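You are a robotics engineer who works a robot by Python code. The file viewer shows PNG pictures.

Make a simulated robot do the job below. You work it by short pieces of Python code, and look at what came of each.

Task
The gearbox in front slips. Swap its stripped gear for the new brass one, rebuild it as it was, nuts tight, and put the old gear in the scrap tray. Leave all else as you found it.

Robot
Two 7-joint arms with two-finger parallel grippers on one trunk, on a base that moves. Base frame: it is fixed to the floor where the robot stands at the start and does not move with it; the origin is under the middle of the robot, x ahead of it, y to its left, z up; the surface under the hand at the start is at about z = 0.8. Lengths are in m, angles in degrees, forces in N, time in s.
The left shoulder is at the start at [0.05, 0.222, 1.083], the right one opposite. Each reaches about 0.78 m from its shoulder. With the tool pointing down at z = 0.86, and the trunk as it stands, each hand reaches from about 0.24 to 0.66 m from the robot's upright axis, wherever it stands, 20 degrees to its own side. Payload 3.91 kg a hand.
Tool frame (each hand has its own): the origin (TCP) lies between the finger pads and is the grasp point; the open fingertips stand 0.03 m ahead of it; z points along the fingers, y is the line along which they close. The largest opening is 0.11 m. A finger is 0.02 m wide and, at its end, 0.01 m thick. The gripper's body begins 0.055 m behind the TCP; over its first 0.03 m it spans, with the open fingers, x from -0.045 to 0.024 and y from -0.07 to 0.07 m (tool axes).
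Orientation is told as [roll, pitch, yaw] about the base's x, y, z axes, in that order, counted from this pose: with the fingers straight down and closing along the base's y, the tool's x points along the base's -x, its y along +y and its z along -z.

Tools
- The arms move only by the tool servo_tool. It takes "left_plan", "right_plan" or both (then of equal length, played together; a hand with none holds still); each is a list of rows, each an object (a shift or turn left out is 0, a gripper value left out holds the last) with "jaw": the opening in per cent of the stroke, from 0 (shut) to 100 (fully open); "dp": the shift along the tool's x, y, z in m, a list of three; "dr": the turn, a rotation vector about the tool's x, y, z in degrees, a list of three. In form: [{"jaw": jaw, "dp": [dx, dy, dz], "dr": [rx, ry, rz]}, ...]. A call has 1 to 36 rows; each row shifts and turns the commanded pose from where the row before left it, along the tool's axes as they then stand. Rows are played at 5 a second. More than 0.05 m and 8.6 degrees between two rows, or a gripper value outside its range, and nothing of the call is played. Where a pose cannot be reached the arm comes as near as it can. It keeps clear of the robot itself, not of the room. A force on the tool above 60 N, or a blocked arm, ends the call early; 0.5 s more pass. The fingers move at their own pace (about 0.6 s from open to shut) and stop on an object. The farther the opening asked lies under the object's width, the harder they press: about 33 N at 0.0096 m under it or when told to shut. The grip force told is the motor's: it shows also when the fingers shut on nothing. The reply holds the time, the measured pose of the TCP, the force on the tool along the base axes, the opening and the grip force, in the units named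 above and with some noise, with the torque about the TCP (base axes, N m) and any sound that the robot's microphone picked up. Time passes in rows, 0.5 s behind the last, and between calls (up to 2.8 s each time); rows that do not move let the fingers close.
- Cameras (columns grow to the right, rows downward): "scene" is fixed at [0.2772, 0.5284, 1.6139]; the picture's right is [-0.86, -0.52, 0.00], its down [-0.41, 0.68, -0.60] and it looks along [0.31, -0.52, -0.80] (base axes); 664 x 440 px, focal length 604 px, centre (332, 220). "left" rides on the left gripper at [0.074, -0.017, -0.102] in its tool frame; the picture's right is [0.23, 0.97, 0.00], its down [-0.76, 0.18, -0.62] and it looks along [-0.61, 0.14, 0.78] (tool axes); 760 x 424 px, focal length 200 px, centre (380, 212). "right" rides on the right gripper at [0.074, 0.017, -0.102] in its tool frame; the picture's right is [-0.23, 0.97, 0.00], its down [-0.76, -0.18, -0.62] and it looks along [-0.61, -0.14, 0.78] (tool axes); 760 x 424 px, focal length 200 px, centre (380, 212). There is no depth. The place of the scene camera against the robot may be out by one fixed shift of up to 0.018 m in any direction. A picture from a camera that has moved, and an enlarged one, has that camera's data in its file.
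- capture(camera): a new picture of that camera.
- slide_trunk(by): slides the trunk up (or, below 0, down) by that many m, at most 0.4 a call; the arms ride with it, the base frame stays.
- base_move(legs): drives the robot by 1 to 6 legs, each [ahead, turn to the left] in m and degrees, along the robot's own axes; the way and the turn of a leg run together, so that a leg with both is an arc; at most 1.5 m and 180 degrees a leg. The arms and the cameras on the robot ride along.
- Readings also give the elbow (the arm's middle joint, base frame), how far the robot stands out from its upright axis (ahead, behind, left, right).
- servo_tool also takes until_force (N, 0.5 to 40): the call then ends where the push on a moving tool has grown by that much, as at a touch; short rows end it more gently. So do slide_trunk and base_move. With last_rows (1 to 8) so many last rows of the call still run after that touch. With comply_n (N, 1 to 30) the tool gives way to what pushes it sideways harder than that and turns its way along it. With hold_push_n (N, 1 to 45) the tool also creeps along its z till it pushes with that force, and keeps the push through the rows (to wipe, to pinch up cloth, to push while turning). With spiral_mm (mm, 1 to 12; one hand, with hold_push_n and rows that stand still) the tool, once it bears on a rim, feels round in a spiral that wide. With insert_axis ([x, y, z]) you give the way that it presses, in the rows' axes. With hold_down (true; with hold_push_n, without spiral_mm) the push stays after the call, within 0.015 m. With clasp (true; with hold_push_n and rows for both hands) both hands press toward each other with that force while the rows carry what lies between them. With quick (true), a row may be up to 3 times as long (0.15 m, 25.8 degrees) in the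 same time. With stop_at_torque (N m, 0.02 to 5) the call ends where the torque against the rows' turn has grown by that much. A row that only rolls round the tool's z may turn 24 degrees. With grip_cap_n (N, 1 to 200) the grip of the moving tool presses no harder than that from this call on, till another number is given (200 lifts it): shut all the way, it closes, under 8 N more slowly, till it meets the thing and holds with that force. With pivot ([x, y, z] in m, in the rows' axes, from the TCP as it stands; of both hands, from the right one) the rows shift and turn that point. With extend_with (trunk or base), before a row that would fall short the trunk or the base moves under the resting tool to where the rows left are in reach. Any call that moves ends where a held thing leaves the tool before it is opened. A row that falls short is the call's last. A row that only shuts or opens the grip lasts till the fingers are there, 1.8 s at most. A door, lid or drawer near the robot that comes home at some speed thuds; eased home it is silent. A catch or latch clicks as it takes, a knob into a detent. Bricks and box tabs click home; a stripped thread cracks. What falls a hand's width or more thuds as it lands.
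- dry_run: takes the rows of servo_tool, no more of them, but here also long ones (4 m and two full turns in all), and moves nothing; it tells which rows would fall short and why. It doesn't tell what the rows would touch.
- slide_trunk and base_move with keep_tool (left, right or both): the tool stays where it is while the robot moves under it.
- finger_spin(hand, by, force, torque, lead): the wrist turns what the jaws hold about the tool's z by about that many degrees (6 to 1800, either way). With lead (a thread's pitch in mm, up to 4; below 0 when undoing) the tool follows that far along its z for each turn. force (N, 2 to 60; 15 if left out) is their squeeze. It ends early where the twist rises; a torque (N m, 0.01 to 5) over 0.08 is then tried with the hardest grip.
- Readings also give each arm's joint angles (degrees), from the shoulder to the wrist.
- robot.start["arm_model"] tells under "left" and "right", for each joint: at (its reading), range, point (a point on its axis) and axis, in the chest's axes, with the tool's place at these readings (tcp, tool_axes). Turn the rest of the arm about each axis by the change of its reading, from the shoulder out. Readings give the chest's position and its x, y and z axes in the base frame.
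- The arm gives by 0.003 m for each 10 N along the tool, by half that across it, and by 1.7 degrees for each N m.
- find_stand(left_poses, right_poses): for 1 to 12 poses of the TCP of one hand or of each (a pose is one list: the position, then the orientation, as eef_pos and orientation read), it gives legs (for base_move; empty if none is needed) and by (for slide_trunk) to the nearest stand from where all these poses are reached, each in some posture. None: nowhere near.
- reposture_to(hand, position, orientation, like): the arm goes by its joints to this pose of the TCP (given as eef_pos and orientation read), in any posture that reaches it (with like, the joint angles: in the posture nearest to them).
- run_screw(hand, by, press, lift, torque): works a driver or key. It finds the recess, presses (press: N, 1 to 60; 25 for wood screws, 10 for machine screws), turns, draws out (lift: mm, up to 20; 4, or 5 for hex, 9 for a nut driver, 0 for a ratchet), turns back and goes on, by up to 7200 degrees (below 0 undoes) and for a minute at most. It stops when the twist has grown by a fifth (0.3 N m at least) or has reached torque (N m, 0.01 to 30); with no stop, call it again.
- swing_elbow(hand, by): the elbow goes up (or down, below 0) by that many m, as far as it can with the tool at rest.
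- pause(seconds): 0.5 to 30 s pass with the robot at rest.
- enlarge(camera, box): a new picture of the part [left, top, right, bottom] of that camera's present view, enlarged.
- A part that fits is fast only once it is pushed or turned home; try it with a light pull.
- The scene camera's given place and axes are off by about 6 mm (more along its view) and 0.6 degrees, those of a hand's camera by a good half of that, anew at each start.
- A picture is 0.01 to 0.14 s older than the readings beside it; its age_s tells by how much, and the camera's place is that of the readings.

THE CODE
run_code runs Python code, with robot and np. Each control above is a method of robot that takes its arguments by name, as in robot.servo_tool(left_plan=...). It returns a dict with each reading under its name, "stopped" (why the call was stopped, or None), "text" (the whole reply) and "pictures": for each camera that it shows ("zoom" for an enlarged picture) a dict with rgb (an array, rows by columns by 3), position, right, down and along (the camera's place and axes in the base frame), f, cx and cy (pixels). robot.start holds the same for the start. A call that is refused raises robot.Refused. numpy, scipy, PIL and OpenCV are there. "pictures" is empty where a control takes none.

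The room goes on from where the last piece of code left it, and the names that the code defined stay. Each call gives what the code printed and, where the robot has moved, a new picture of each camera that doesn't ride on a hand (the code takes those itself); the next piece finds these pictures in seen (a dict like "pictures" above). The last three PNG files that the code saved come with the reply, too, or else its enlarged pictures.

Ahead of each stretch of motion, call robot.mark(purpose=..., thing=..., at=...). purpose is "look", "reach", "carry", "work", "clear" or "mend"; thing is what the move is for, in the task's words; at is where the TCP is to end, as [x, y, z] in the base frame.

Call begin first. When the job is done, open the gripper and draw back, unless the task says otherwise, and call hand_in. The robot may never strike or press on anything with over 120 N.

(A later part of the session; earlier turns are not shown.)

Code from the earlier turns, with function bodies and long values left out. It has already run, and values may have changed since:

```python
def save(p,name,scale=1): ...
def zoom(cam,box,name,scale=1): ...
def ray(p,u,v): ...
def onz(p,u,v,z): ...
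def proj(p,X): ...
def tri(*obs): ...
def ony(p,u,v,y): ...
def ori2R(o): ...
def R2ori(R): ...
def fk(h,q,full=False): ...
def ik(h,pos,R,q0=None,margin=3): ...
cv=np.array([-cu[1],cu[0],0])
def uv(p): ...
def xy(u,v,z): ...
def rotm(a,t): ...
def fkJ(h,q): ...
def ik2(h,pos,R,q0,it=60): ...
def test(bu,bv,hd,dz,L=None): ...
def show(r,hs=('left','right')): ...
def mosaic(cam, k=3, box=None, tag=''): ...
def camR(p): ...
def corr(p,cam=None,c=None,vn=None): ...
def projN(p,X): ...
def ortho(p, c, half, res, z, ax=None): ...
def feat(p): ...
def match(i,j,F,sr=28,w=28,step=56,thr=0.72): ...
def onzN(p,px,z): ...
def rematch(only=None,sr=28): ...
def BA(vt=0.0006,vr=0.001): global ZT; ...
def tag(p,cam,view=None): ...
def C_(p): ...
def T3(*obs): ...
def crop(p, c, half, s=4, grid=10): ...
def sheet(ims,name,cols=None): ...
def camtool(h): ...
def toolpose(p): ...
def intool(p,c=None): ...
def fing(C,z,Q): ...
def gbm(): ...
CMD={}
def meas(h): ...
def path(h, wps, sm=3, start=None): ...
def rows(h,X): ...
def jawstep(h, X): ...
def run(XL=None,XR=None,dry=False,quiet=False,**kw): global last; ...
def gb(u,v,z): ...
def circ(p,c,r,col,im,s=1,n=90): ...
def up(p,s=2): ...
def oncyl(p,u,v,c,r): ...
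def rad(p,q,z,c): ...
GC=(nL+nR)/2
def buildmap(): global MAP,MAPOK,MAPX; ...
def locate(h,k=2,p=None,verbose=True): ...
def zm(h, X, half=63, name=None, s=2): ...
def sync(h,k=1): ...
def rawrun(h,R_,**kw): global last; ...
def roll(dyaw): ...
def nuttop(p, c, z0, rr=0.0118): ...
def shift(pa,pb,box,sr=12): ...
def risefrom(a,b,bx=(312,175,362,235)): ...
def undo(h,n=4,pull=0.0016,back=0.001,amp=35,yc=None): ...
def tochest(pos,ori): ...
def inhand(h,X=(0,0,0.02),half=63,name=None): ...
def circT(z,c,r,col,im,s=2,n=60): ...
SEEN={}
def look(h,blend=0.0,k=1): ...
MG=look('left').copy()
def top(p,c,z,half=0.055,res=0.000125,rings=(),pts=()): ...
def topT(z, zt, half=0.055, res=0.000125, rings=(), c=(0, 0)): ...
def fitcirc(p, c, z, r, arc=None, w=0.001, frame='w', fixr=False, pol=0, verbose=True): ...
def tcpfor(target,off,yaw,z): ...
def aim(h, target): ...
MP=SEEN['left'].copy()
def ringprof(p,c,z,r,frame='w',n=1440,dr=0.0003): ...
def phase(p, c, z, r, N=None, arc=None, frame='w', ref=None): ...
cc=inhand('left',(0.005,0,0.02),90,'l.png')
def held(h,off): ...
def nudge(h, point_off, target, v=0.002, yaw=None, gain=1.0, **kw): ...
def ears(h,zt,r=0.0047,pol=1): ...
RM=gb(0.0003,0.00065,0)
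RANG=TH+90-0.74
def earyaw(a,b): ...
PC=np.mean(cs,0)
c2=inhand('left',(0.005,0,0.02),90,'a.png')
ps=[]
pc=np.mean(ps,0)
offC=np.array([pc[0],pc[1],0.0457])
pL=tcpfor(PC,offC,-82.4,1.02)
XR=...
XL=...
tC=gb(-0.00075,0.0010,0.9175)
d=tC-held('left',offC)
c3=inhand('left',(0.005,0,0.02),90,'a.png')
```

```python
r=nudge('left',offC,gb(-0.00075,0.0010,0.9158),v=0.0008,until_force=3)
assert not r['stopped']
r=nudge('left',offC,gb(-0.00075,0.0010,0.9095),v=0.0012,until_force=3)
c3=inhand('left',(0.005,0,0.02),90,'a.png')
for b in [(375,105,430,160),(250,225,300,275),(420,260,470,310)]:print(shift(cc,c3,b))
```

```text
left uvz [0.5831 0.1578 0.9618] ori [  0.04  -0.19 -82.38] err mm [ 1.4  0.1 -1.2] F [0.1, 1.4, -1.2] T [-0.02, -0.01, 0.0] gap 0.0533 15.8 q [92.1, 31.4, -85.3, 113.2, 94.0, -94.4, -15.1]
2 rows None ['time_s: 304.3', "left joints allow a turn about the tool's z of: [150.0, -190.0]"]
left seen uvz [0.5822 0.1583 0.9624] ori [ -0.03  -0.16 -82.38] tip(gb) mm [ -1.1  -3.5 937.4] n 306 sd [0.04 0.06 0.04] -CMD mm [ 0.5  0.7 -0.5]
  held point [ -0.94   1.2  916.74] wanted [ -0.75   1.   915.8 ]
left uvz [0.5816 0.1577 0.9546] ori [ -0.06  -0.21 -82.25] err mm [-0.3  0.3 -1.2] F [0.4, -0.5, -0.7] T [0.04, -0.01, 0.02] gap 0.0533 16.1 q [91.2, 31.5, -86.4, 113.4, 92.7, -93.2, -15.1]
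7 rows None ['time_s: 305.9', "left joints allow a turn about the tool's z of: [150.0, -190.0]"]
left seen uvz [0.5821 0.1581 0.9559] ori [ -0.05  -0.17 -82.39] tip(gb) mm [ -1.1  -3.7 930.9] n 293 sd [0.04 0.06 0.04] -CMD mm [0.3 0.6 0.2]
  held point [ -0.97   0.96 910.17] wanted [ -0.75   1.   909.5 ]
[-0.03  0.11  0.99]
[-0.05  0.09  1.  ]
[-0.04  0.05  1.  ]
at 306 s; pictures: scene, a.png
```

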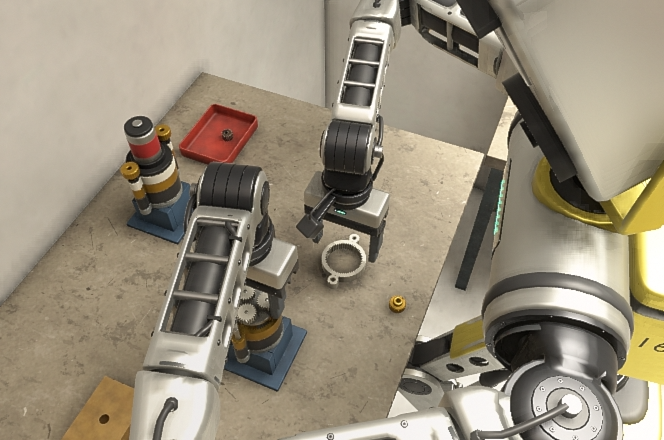

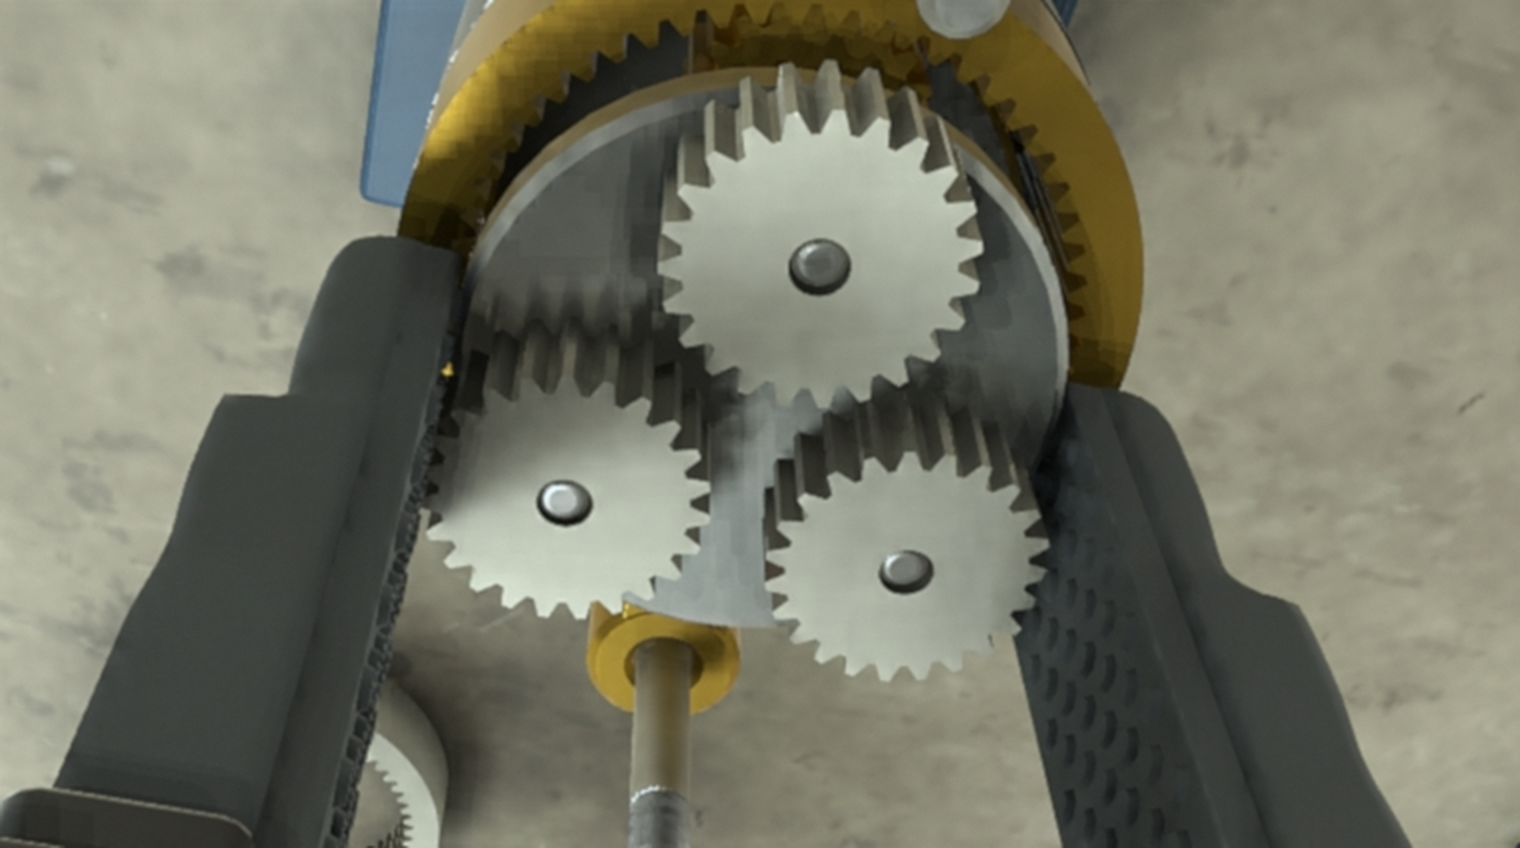

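```python
r=nudge('left',offC,gb(-0.0006,0.0009,0.9012),v=0.0013,until_force=3)
c3=inhand('left',(0.005,0,0.02),90,'a.png')
for b in [(375,105,430,160),(250,225,300,275),(420,260,470,310)]:print(shift(cc,c3,b))
```

```text
left uvz [0.5826 0.1576 0.9475] ori [  0.03  -0.11 -82.4 ] err mm [0.4 0.3 0.7] F [0.3, -0.1, -0.1] T [0.04, 0.0, 0.0] gap 0.0533 15.3 q [90.3, 31.5, -87.0, 113.3, 91.5, -92.6, -15.2]
7 rows stopped in row 7 (left hand): the force on the tool changed by as much as was asked; the commanded pose now lies on the row's line, as far along as the tool got ['time_s: 308.1', "left joints allow a turn about the tool's z of: [150.0, -180.0]", "stopped in row 7 (left hand): the force on the tool changed by as much as was asked; the commanded pose now lies on the row's line, as far along as the tool got"]
left seen uvz [0.5828 0.1581 0.9477] ori [ -0.03  -0.14 -82.39] tip(gb) mm [ -0.5  -3.6 922.7] n 290 sd [0.04 0.06 0.04] -CMD mm [0.2 0.5 0.3]
  held point [ -0.29   1.06 902.02] wanted [ -0.6   0.9 901.2]
[0.01 0.14 1.  ]
[-0.03  0.1   1.  ]
[-0.05  0.07  1.  ]
at 308 s; pictures: scene, a.png
```

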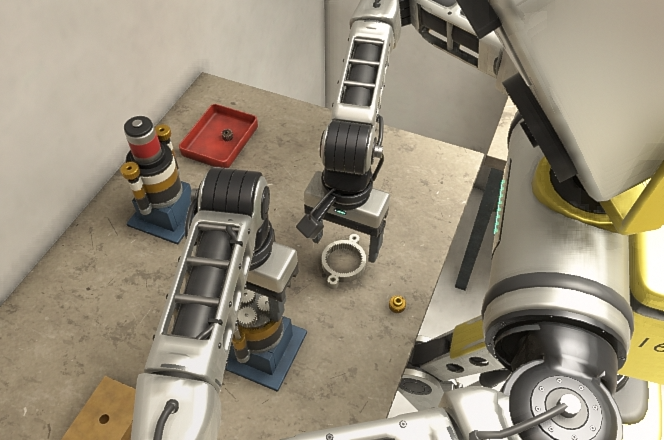

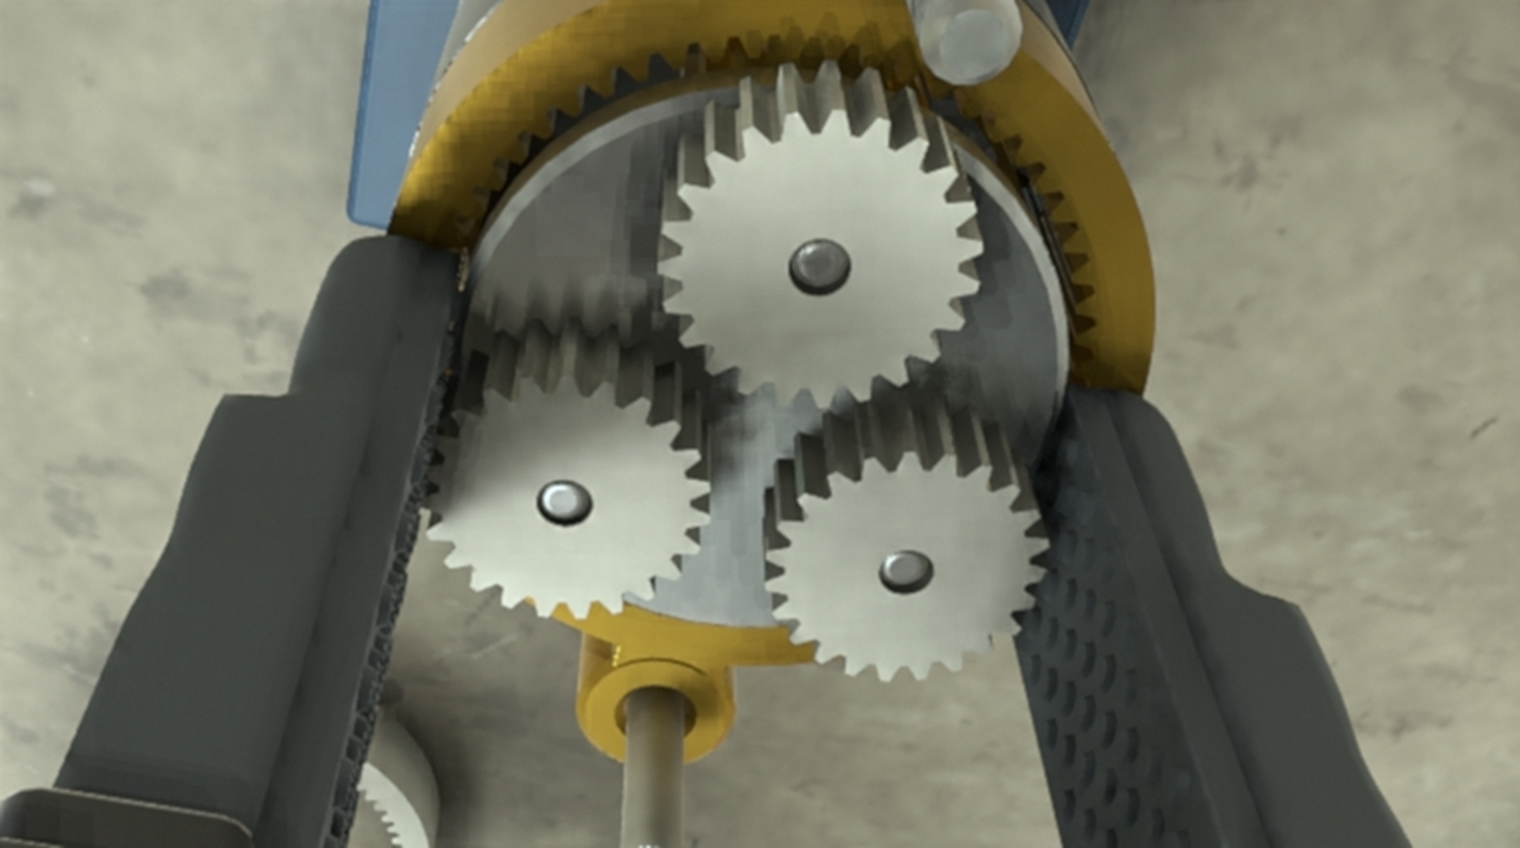

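```python
p0=CMD['left'][:3].copy()
robot.mark(purpose='clear',thing='top planet carrier',at=[float(x) for x in gb(0,0.0,1.0)])
X=np.vstack([path('left',[(None,None,60,1)],sm=1)]*2+[path('left',[(p0+[0,0,0.025],None,60,0.01),(gb(0,0.003,1.0),None,60,0.02)],sm=2)])
X[:,6]=60
r=run(XL=X)
look('left',1.0);look('right',1.0)
zl=zm('left',gb(0,0,0.93),70,'a.png')
zr=zm('right',xy(0.5298,-0.0203,0.8162),100,'b.png')
```

```text
left uvz [0.5846 0.1645 0.9993] ori [ -0.06  -0.14 -82.42] err mm [ 1.3 -0.2 -0.7] F [1.2, 0.6, 0.4] T [-0.01, 0.01, 0.0] gap 0.0663 0.1 q [95.1, 32.3, -82.2, 112.1, 98.1, -97.9, -16.4]
7 rows None ['time_s: 310.0', "left joints allow a turn about the tool's z of: [150.0, -190.0]"]
left seen uvz [0.5836 0.1659 1.0003] ori [ -0.05  -0.16 -82.39] tip(gb) mm [  0.4   4.2 975.3] n 331 sd [0.05 0.06 0.04] -CMD mm [0.4 1.2 0.3]
right seen uvz [ 0.5285 -0.0207  0.8754] ori [ -0.09   0.2  -82.43] tip(gb) mm [ -54.8 -182.3  850.4] n 102 sd [0.09 0.1  0.06] -CMD mm [-0.  -0.1 -0. ]
at 310 s; pictures: scene, a.png, b.png
```

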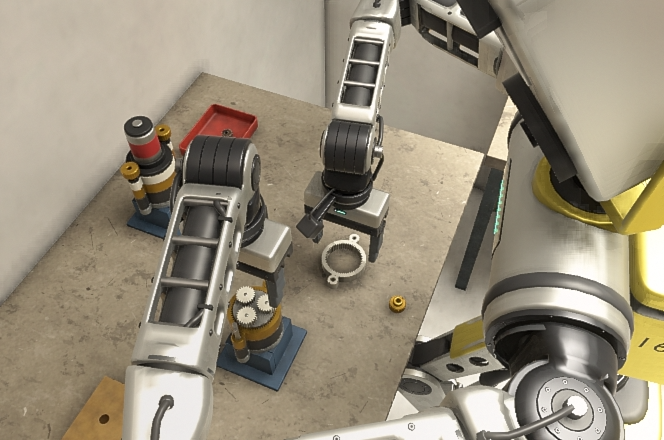

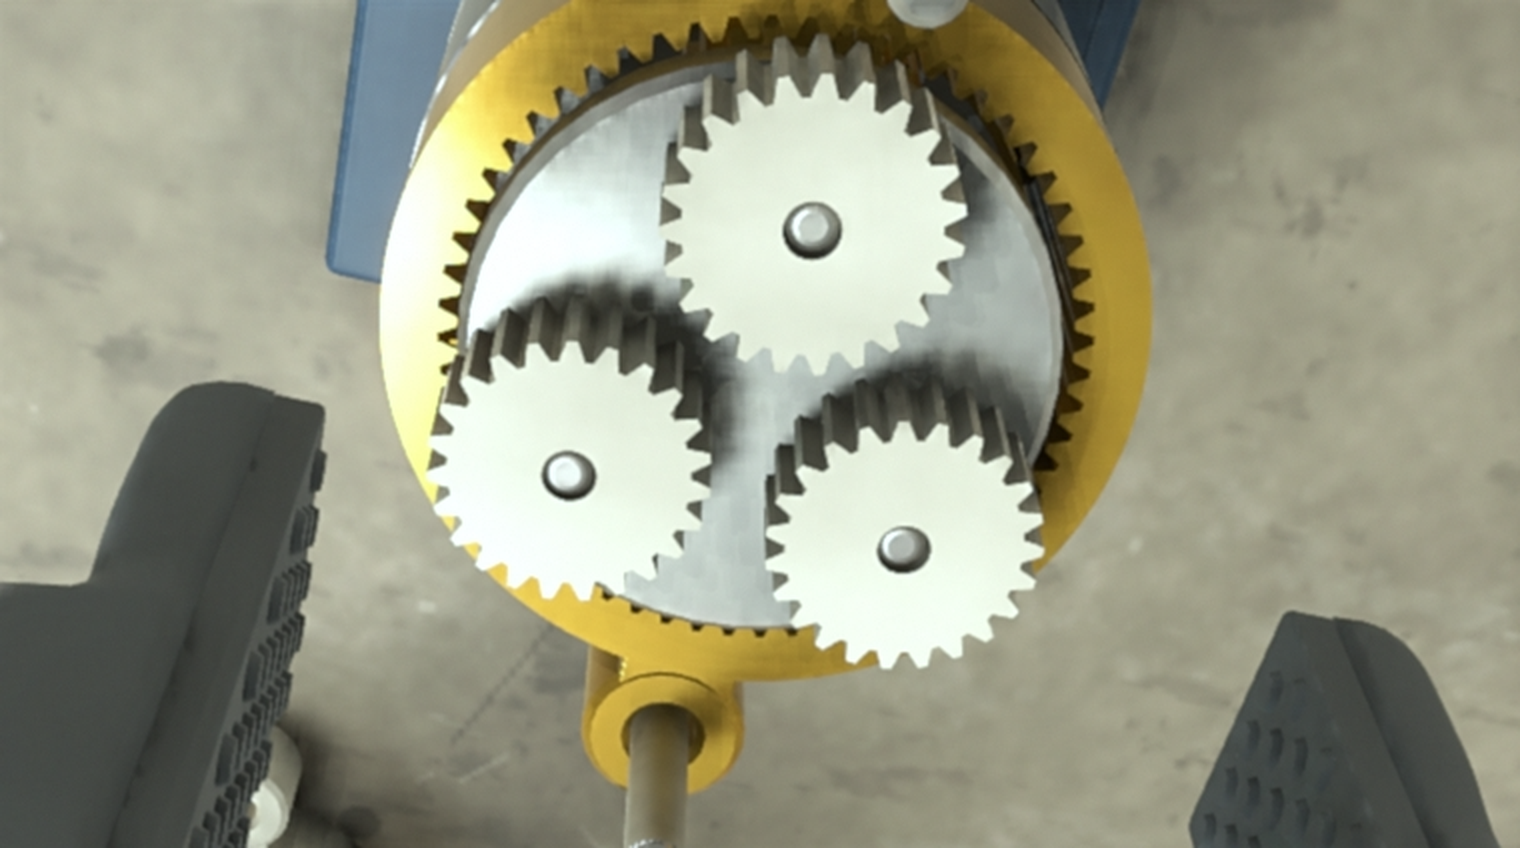

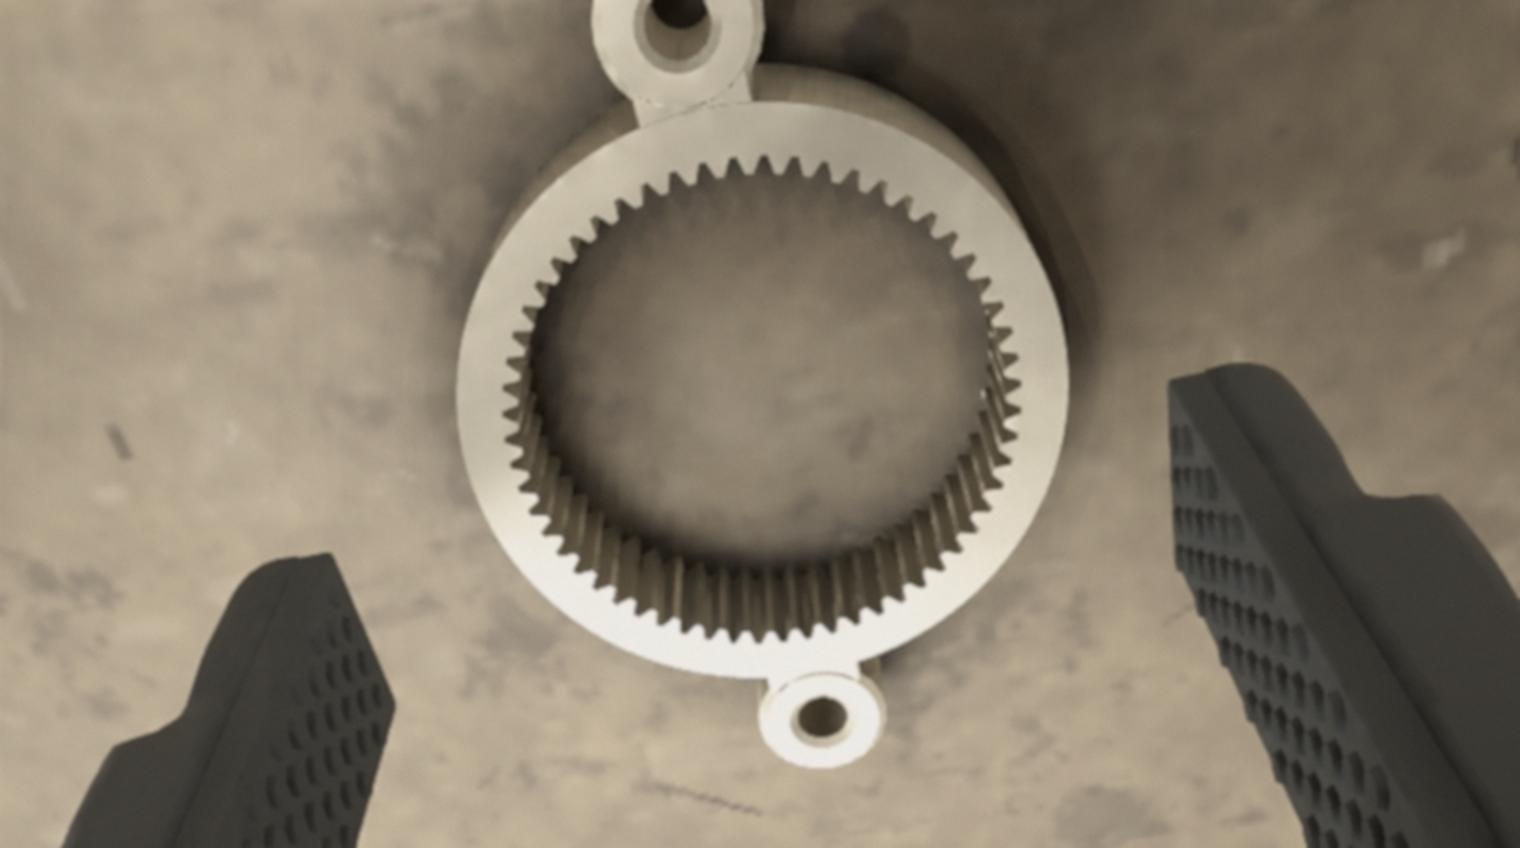

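```python
cs=[]
for px in [(812,230),(568,474),(903,549)]:
    P=onz(corr(zl),px[0]/2,px[1]/2,0.932)
    c,_=fitcirc(zl,P,0.932,0.0023,w=0.0005,pol=1);cs.append(c)
PW=np.mean(cs,0);print('white planets centre',uv(PW-GC)*1e3,[np.linalg.norm(c-PW)*1e3 for c in cs])
c,rr=fitcirc(zl,gb(0,0,0.9157),0.9157,0.035,arc=[(-40,40),(140,220)],w=0.0012)
cw,rr=fitcirc(zr,xy(0.5298,-0.0203,0.8162),0.8162,0.035,arc=[(-60,50),(130,240)],w=0.0015,pol=-1)
print(uv(cw))
es=[]
for s in (1,-1):
    e0=cw+s*0.043*cv;ze=zm('right',e0,63)
    e,_=fitcirc(ze,e0,0.8162,0.0085,arc=[(0,180)] if s>0 else [(180,360)],w=0.0015,pol=-1);es.append(e)
print(uv(es[0]),uv(es[1]),np.degrees(np.arctan2(*(es[0]-es[1])[[1,0]])),RANG)
print(uv(MP[:3]),MP,MG,uv(MG[:3]-GC)*1e3)
```

```text
circle [ -0.14  18.19 932.  ] r 2.36 inl 0.97
circle [-15.2   -7.45 932.  ] r 2.35 inl 0.93
circle [ 14.91  -7.85 932.  ] r 2.36 inl 0.84
white planets centre [ -0.1414   0.9645 932.    ] [np.float64(17.222946870168606), np.float64(17.25118976476883), np.float64(17.444879717769705)]
circle [  0.63  -0.02 915.7 ] r 34.96 inl 0.85
circle [ -53.33 -182.15  816.2 ] r 34.79 inl 0.78
[ 0.5299 -0.0205  0.8162]
circle [ -52.64 -139.34  816.2 ] r 8.38 inl 0.9
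circle [ -53.88 -224.1   816.2 ] r 8.35 inl 0.93
[0.5306 0.0223 0.8162] [ 0.5294 -0.0624  0.8162] 96.96001745783025 97.06
[0.7185 0.441  0.8875] [  0.6521   0.5344   0.8875   0.0377  -0.0959 -81.9033] [  0.5561   0.2402   0.9901   0.0336  -0.1075 -81.9019] [  0.29     0.7794 990.0536]
at 310 s; pictures: 692_zoom.png, 694_zoom.png
```

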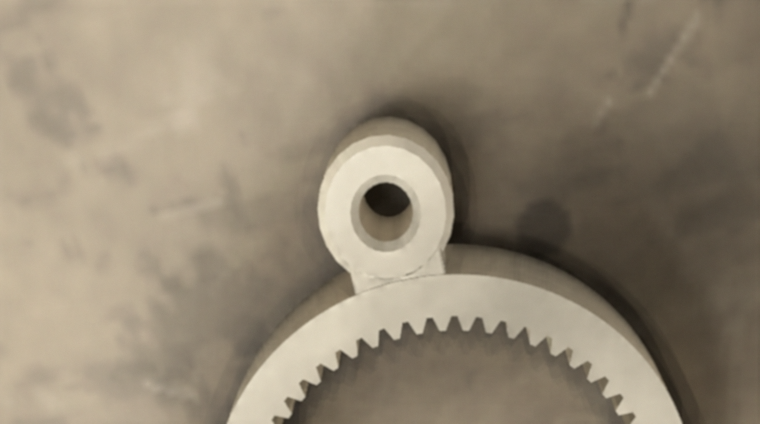

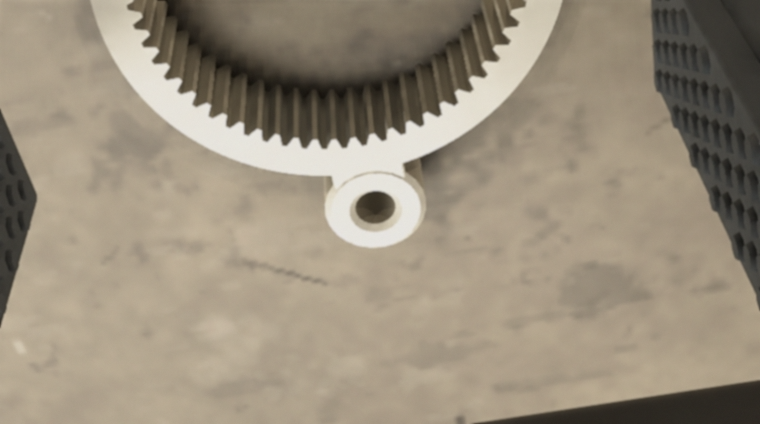

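```python
gR=np.r_[cw[:2],0.8325]
robot.mark(purpose='reach',thing='white ring gear',at=[float(x) for x in gR])
XL=path('left',[(xy(0.62,0.26,1.005),None,None,0.03),(xy(0.7185,0.441,0.965),-81.9,None,0.03),(xy(0.7185,0.441,0.945),-81.9,None,0.015)],sm=3)
XR=path('right',[(gR+[0,0,0.02],-82.4,None,0.006),(gR+[0,0,0.001],-82.4,None,0.004)],sm=2)
r=run(XL=XL,XR=XR)
look('left',1.0);look('right',0)
z=inhand('right',(0,0,0.03),110,'a.png')
zmo=zm('left',xy(0.7185,0.441,0.86),110,'b.png')
```

```text
left uvz [0.7176 0.4394 0.9468] ori [  0.18  -0.14 -81.9 ] err mm [-0.9 -1.6  1.8] F [0.2, -0.3, -0.9] T [0.0, 0.0, 0.01] gap 0.0663 0.1 q [89.2, 47.4, -85.3, 68.7, 88.1, -93.4, -75.4]
right uvz [ 0.5309 -0.0215  0.8328] ori [ -0.11   0.15 -82.35] err mm [ 1.  -1.  -0.7] F [0.8, -0.3, 0.0] T [0.01, -0.03, -0.01] gap 0.0815 0.0 q [83.7, 34.4, -105.2, 126.6, -105.5, 78.2, 11.7]
14 rows None ['time_s: 313.2', "left joints allow a turn about the tool's z of: [90.0, -240.0]", "right joints allow a turn about the tool's z of: [170.0, -190.0]"]
left seen uvz [0.7171 0.4395 0.9467] ori [  0.25  -0.07 -81.93] tip(gb) mm [133.9 277.8 921.7] n 245 sd [0.07 0.05 0.03] -CMD mm [-1.4 -1.5  1.7]
right seen uvz [ 0.5307 -0.0201  0.8337] ori [ -0.06   0.18 -82.41] tip(gb) mm [ -52.6 -181.7  808.7] n 66 sd [0.11 0.09 0.06] -CMD mm [0.8 0.4 0.2]
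at 313 s; pictures: scene, a.png, b.png
```

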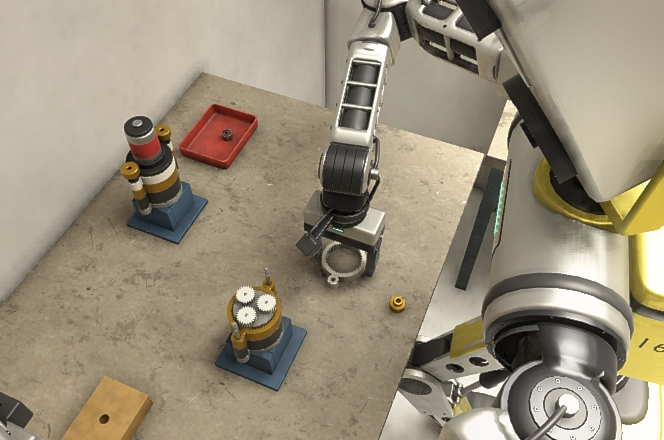

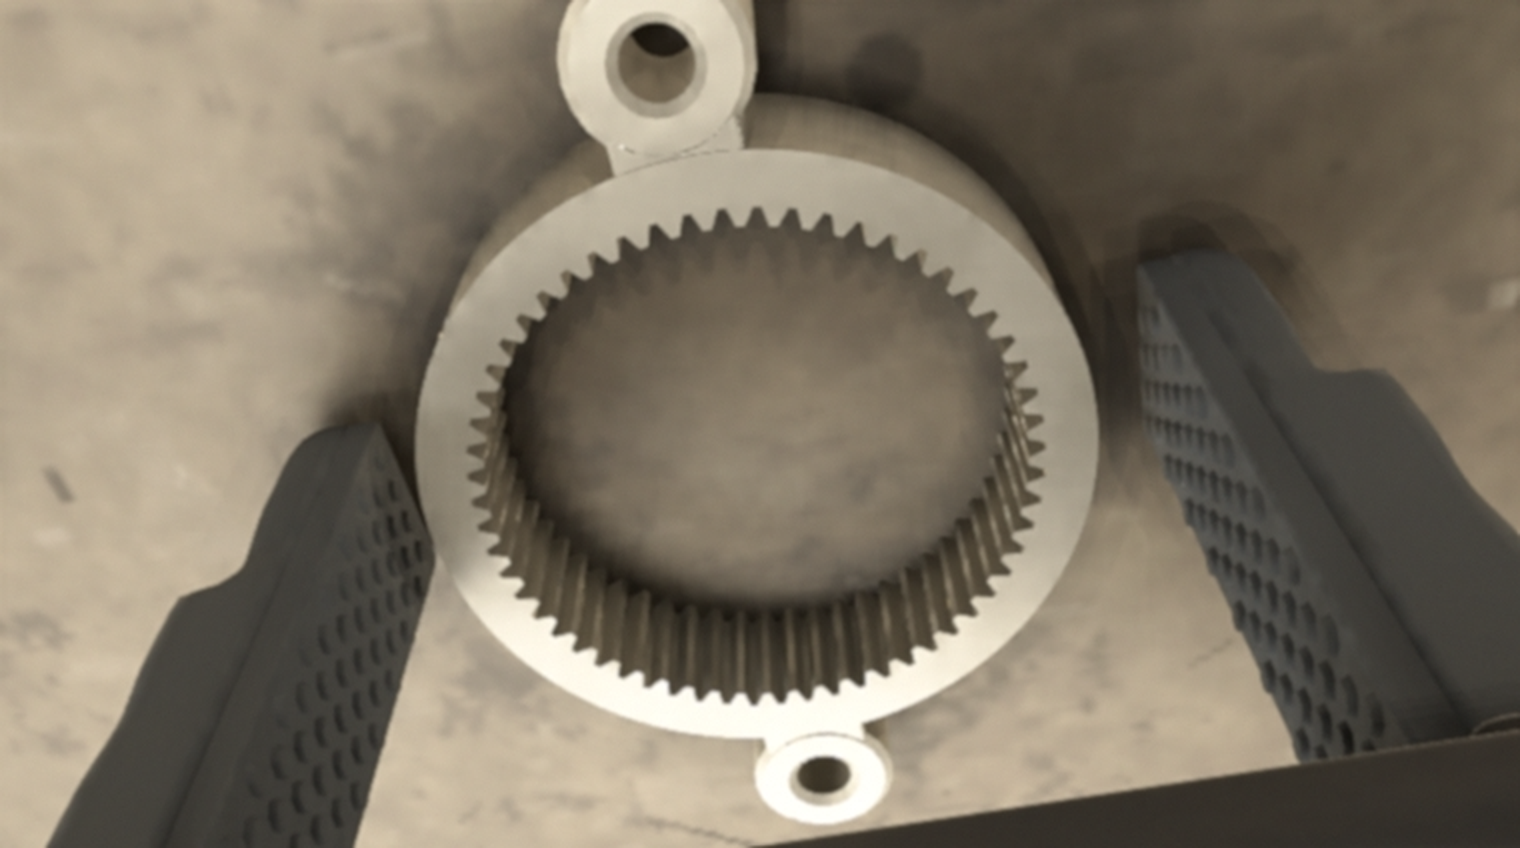

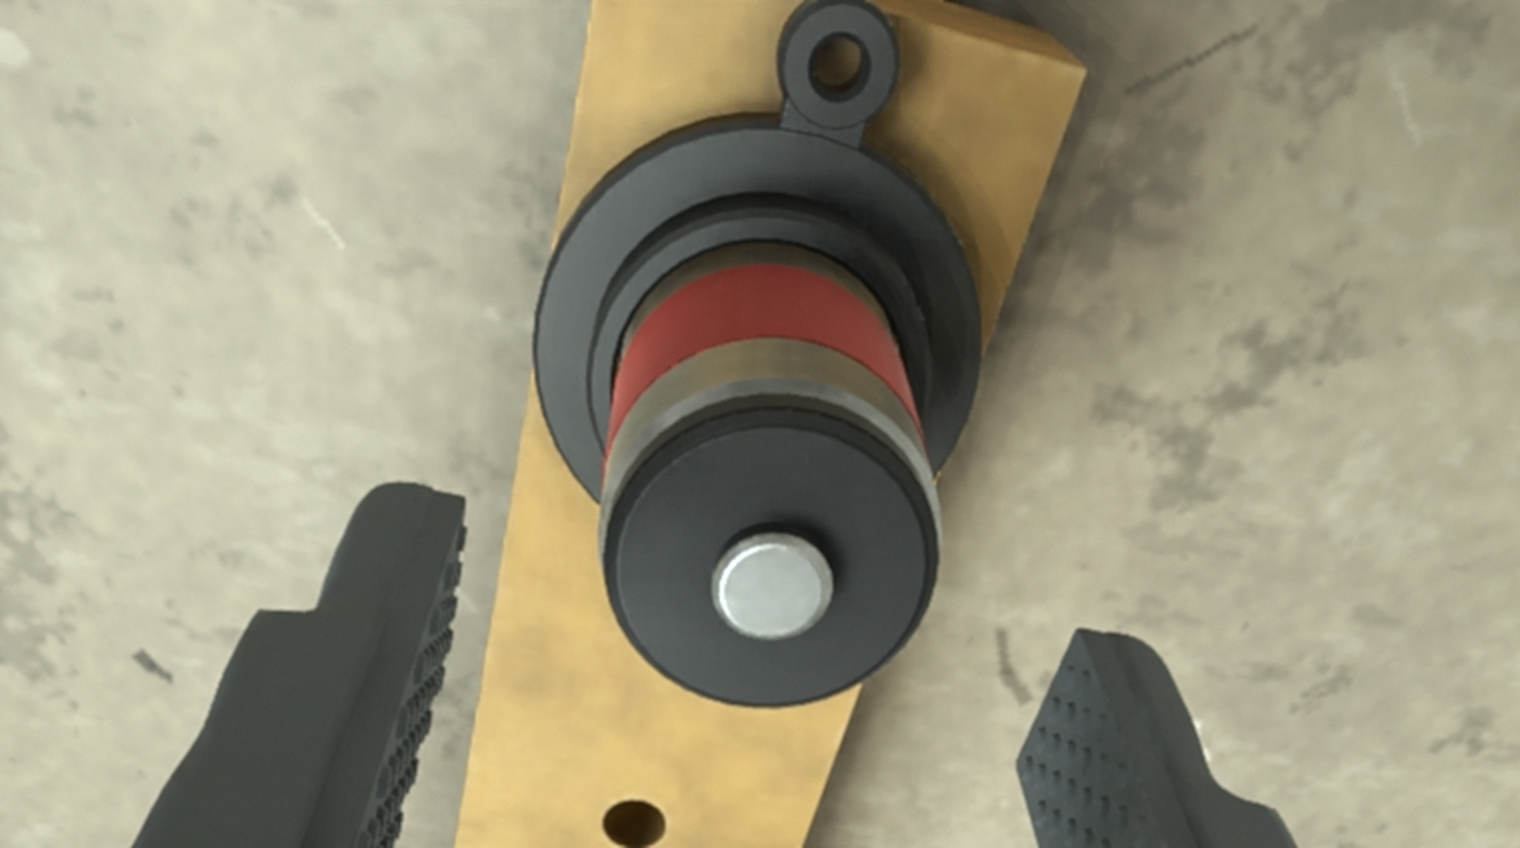

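```python
gR=np.r_[cw[:2],0.8322]
r=run(XR=path('right',[(aim('right',gR),None,None,0.002)],sm=1));assert not r['stopped']
r=rawrun('right',[{'jaw':45},{}]);assert not r['stopped']
look('right',0)
WG=SEEN['right'].copy()
w0=inhand('right',(0,0,0.03),110)
robot.mark(purpose='carry',thing='white ring gear',at=[float(x) for x in gb(0,0,0.9473)])
r=run(XR=path('right',[(CMD['right'][:3]+[0,0,0.015],None,None,0.004)],sm=2));assert not r['stopped']
look('right',0)
w1=inhand('right',(0,0,0.03),110,'a.png')
zt=WG[2]-0.8162;print(zt)
a,b=ears('right',zt,r=0.0043)
print(earyaw(a,b))
```

```text
right uvz [ 0.5288 -0.0221  0.8308] ori [ -0.12   0.14 -82.33] err mm [-0.3 -1.3 -1.2] F [0.0, -0.2, -0.4] T [-0.03, 0.0, -0.01] gap 0.0815 0.0 q [83.5, 34.5, -105.5, 126.9, -106.1, 78.1, 12.0]
1 rows None ['time_s: 313.6', "right joints allow a turn about the tool's z of: [180.0, -190.0]"]
right 2 rows None F [0.1, 0.0, 0.4] mean [0.08, -0.05, -0.11] T [-0.01, 0.01, 0.0] gap 0.0679 32.8 ori [-0.1, 0.1, -82.4] ['time_s: 314.4']
right seen uvz [ 0.529  -0.021   0.8315] ori [ -0.04   0.18 -82.39] tip(gb) mm [ -54.2 -182.6  806.5] n 66 sd [0.11 0.09 0.06] -CMD mm [-0.1 -0.2 -0.5]
right uvz [ 0.5283 -0.0223  0.8474] ori [ -0.09   0.12 -82.35] err mm [-0.8 -1.4  0.4] F [0.0, -0.6, -0.3] T [-0.01, -0.02, -0.01] gap 0.0679 33.2 q [85.1, 34.9, -103.8, 128.0, -103.5, 79.5, 12.1]
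5 rows None ['time_s: 315.8', "right joints allow a turn about the tool's z of: [160.0, -180.0]"]
right seen uvz [ 0.5287 -0.0209  0.8472] ori [ -0.05   0.18 -82.39] tip(gb) mm [ -54.6 -182.5  822.2] n 84 sd [0.09 0.09 0.06] -CMD mm [-0.5 -0.   0.3]
0.015305941071716234
circle [43.    0.06 15.31] r 3.91 inl 0.48
circle [-42.16  -0.5   15.31] r 4.24 inl 0.66
mid [ 0.4189 -0.2202 15.3059] span 85.15672026359763 angle 0.3706504154464216
-82.56934958455358
at 316 s; pictures: scene, a.png, e.png
```

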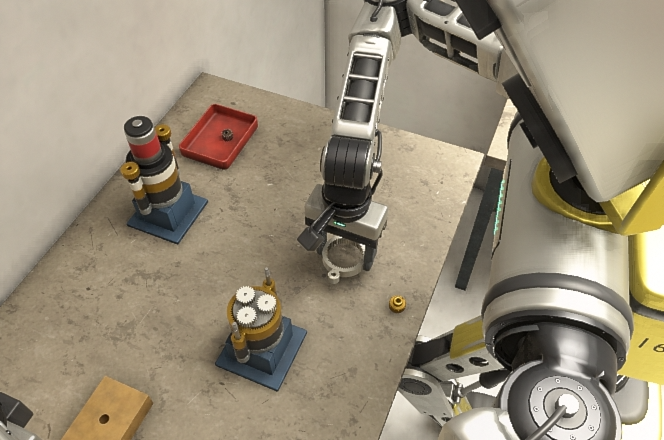

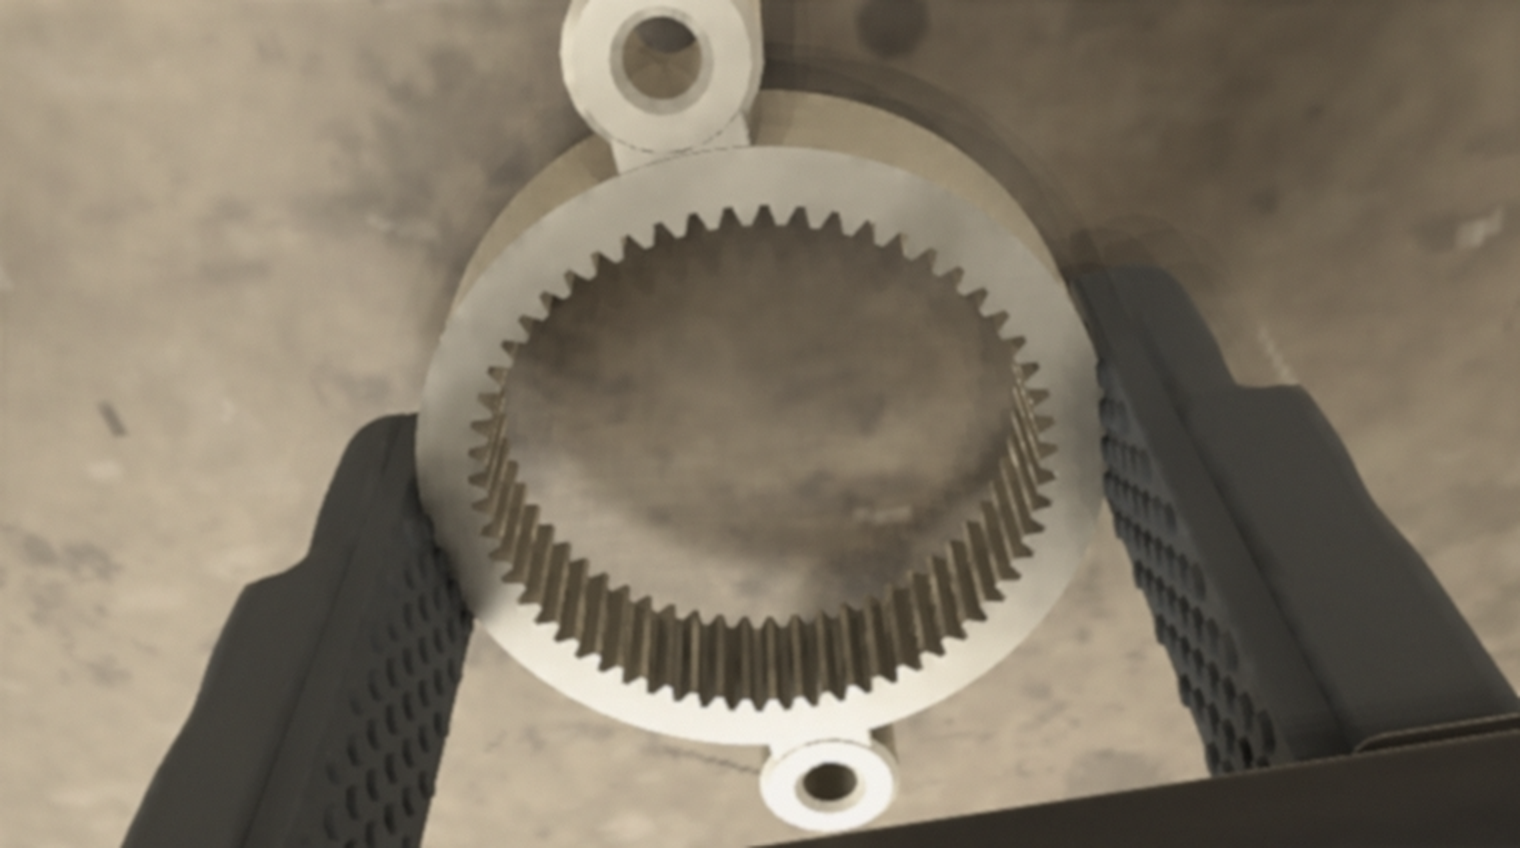

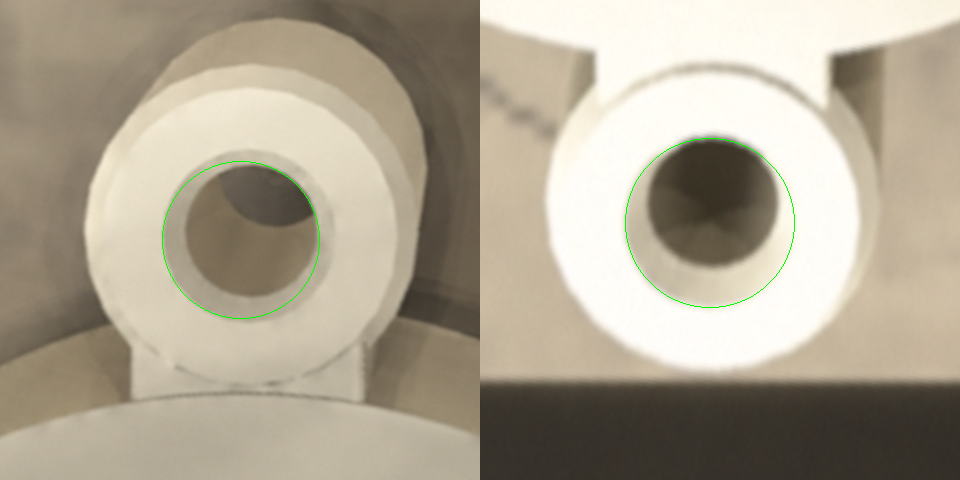

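```python
def ears2(h,zt,cs,r=0.0043,w=0.0004,pol=1):
    o=[];ims=[]
    for c0 in cs:
        z=inhand(h,(c0[0],c0[1],zt),63);c,_=fitcirc(z,c0[:2],zt,r,frame='t',w=w,pol=pol);o.append(c)
        ims.append(topT(z,zt,0.012,0.00005,rings=((_,c[0],c[1]),),c=(np.sign(c0[0])*0.043,0)))
    sheet(ims,'e.png');a,b=o;print('mid',(a+b)/2*1e3,'span',np.linalg.norm(a-b)*1e3,'angle',np.degrees(np.arctan2((a-b)[1],(a-b)[0])));return a,b
a,b=ears2('right',zt,[(0.0432,0.0004),(-0.0421,-0.0005)])
yW=earyaw(a,b);offW=(a+b)/2+np.array([0,0,0.017]);print(yW,offW)
pW=tcpfor(RM,offW,yW,0.9518+0.007+offW[2]);print(uv(pW-GC))
XR=path('right',[(xy(0.53,-0.018,0.90),None,None,0.013),(xy(0.54,0.02,0.985),None,None,0.022),(xy(0.56,0.08,1.005),None,None,0.022),(pW+[0,0,0.008],yW,None,0.02),(pW,yW,None,0.006)],sm=3)
for x in XR:print(uv(x[:3]-GC))
run(XR=XR,dry=True)
```

```text
circle [43.2   0.47 15.31] r 4.32 inl 1.0
circle [-42.17  -0.48  15.31] r 4.24 inl 0.67
mid [ 0.5104 -0.0083 15.3059] span 85.3751385024928 angle 0.6357793794116021
-82.3042206205884 [ 0.0005 -0.      0.0323]
[0.0003 0.0001 0.9911]
[-0.0541 -0.1823  0.8513]
[-0.0539 -0.1818  0.8599]
[-0.0537 -0.1811  0.8729]
[-0.0535 -0.1804  0.8858]
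[-0.0526 -0.1773  0.9009]
[-0.0511 -0.1714  0.9182]
[-0.0488 -0.1627  0.9379]
[-0.0464 -0.1538  0.9579]
[-0.0432 -0.1426  0.975 ]
[-0.0385 -0.1277  0.9876]
[-0.0324 -0.1092  0.9958]
[-0.026  -0.0895  1.0008]
[-0.02   -0.07    1.0031]
[-0.0144 -0.0508  1.0028]
[-0.0089 -0.0317  1.0014]
[-0.004  -0.0147  0.9995]
[-0.0009 -0.0041  0.9961]
[0.0003 0.0001 0.9931]
[0.0003 0.0001 0.9911]
19 rows: every row is in reach
at 316 s; pictures: scene, e.png
```

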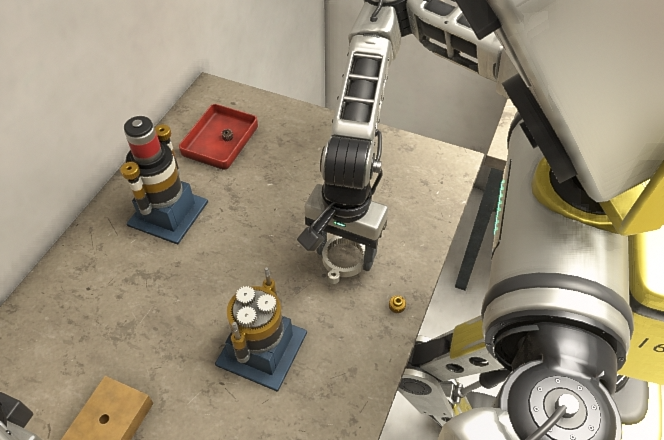

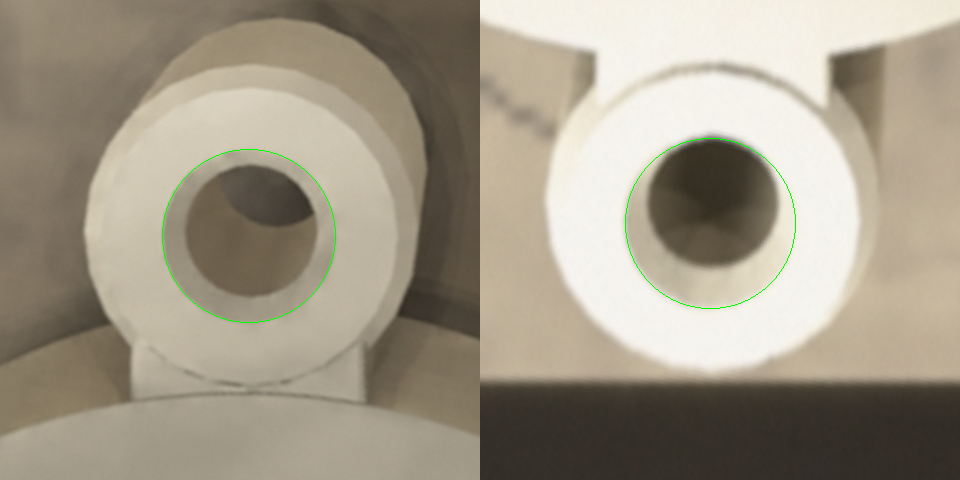

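```python
offW[0]=0.0003
r=run(XR=XR)
look('right',0)
print(uv(held('right',offW)-GC)*1e3, uv(RM-GC)*1e3)
w2=inhand('right',(0,0,0.03),110,'a.png')
z2=zm('scene',gb(0,0,0.95),60,'b.png')
a,b=ears2('right',zt,[a,b])
```

```text
right uvz [0.5819 0.1603 0.9904] ori [  0.01   0.11 -82.31] err mm [-1.7 -1.6 -0.8] F [-0.4, 0.2, -0.6] T [-0.01, -0.03, 0.02] gap 0.0679 32.3 q [99.3, 0.8, -89.1, 88.2, -80.7, 91.3, 4.8]
19 rows None ['time_s: 319.9', "right joints allow a turn about the tool's z of: [170.0, -170.0]"]
right seen uvz [0.5835 0.1609 0.9905] ori [ -0.02   0.17 -82.36] tip(gb) mm [  0.2  -0.7 965.5] n 221 sd [0.06 0.1  0.05] -CMD mm [-0.  -0.9 -0.6]
[  0.2397  -0.3848 958.2311] [0.3  0.65 0.  ]
circle [43.19  0.48 15.31] r 4.32 inl 1.0
circle [-42.15  -0.47  15.31] r 4.26 inl 0.73
mid [ 0.5226  0.0045 15.3059] span 85.34753787143879 angle 0.6317841804870237
at 320 s; pictures: scene, a.png, b.png, e.png
```

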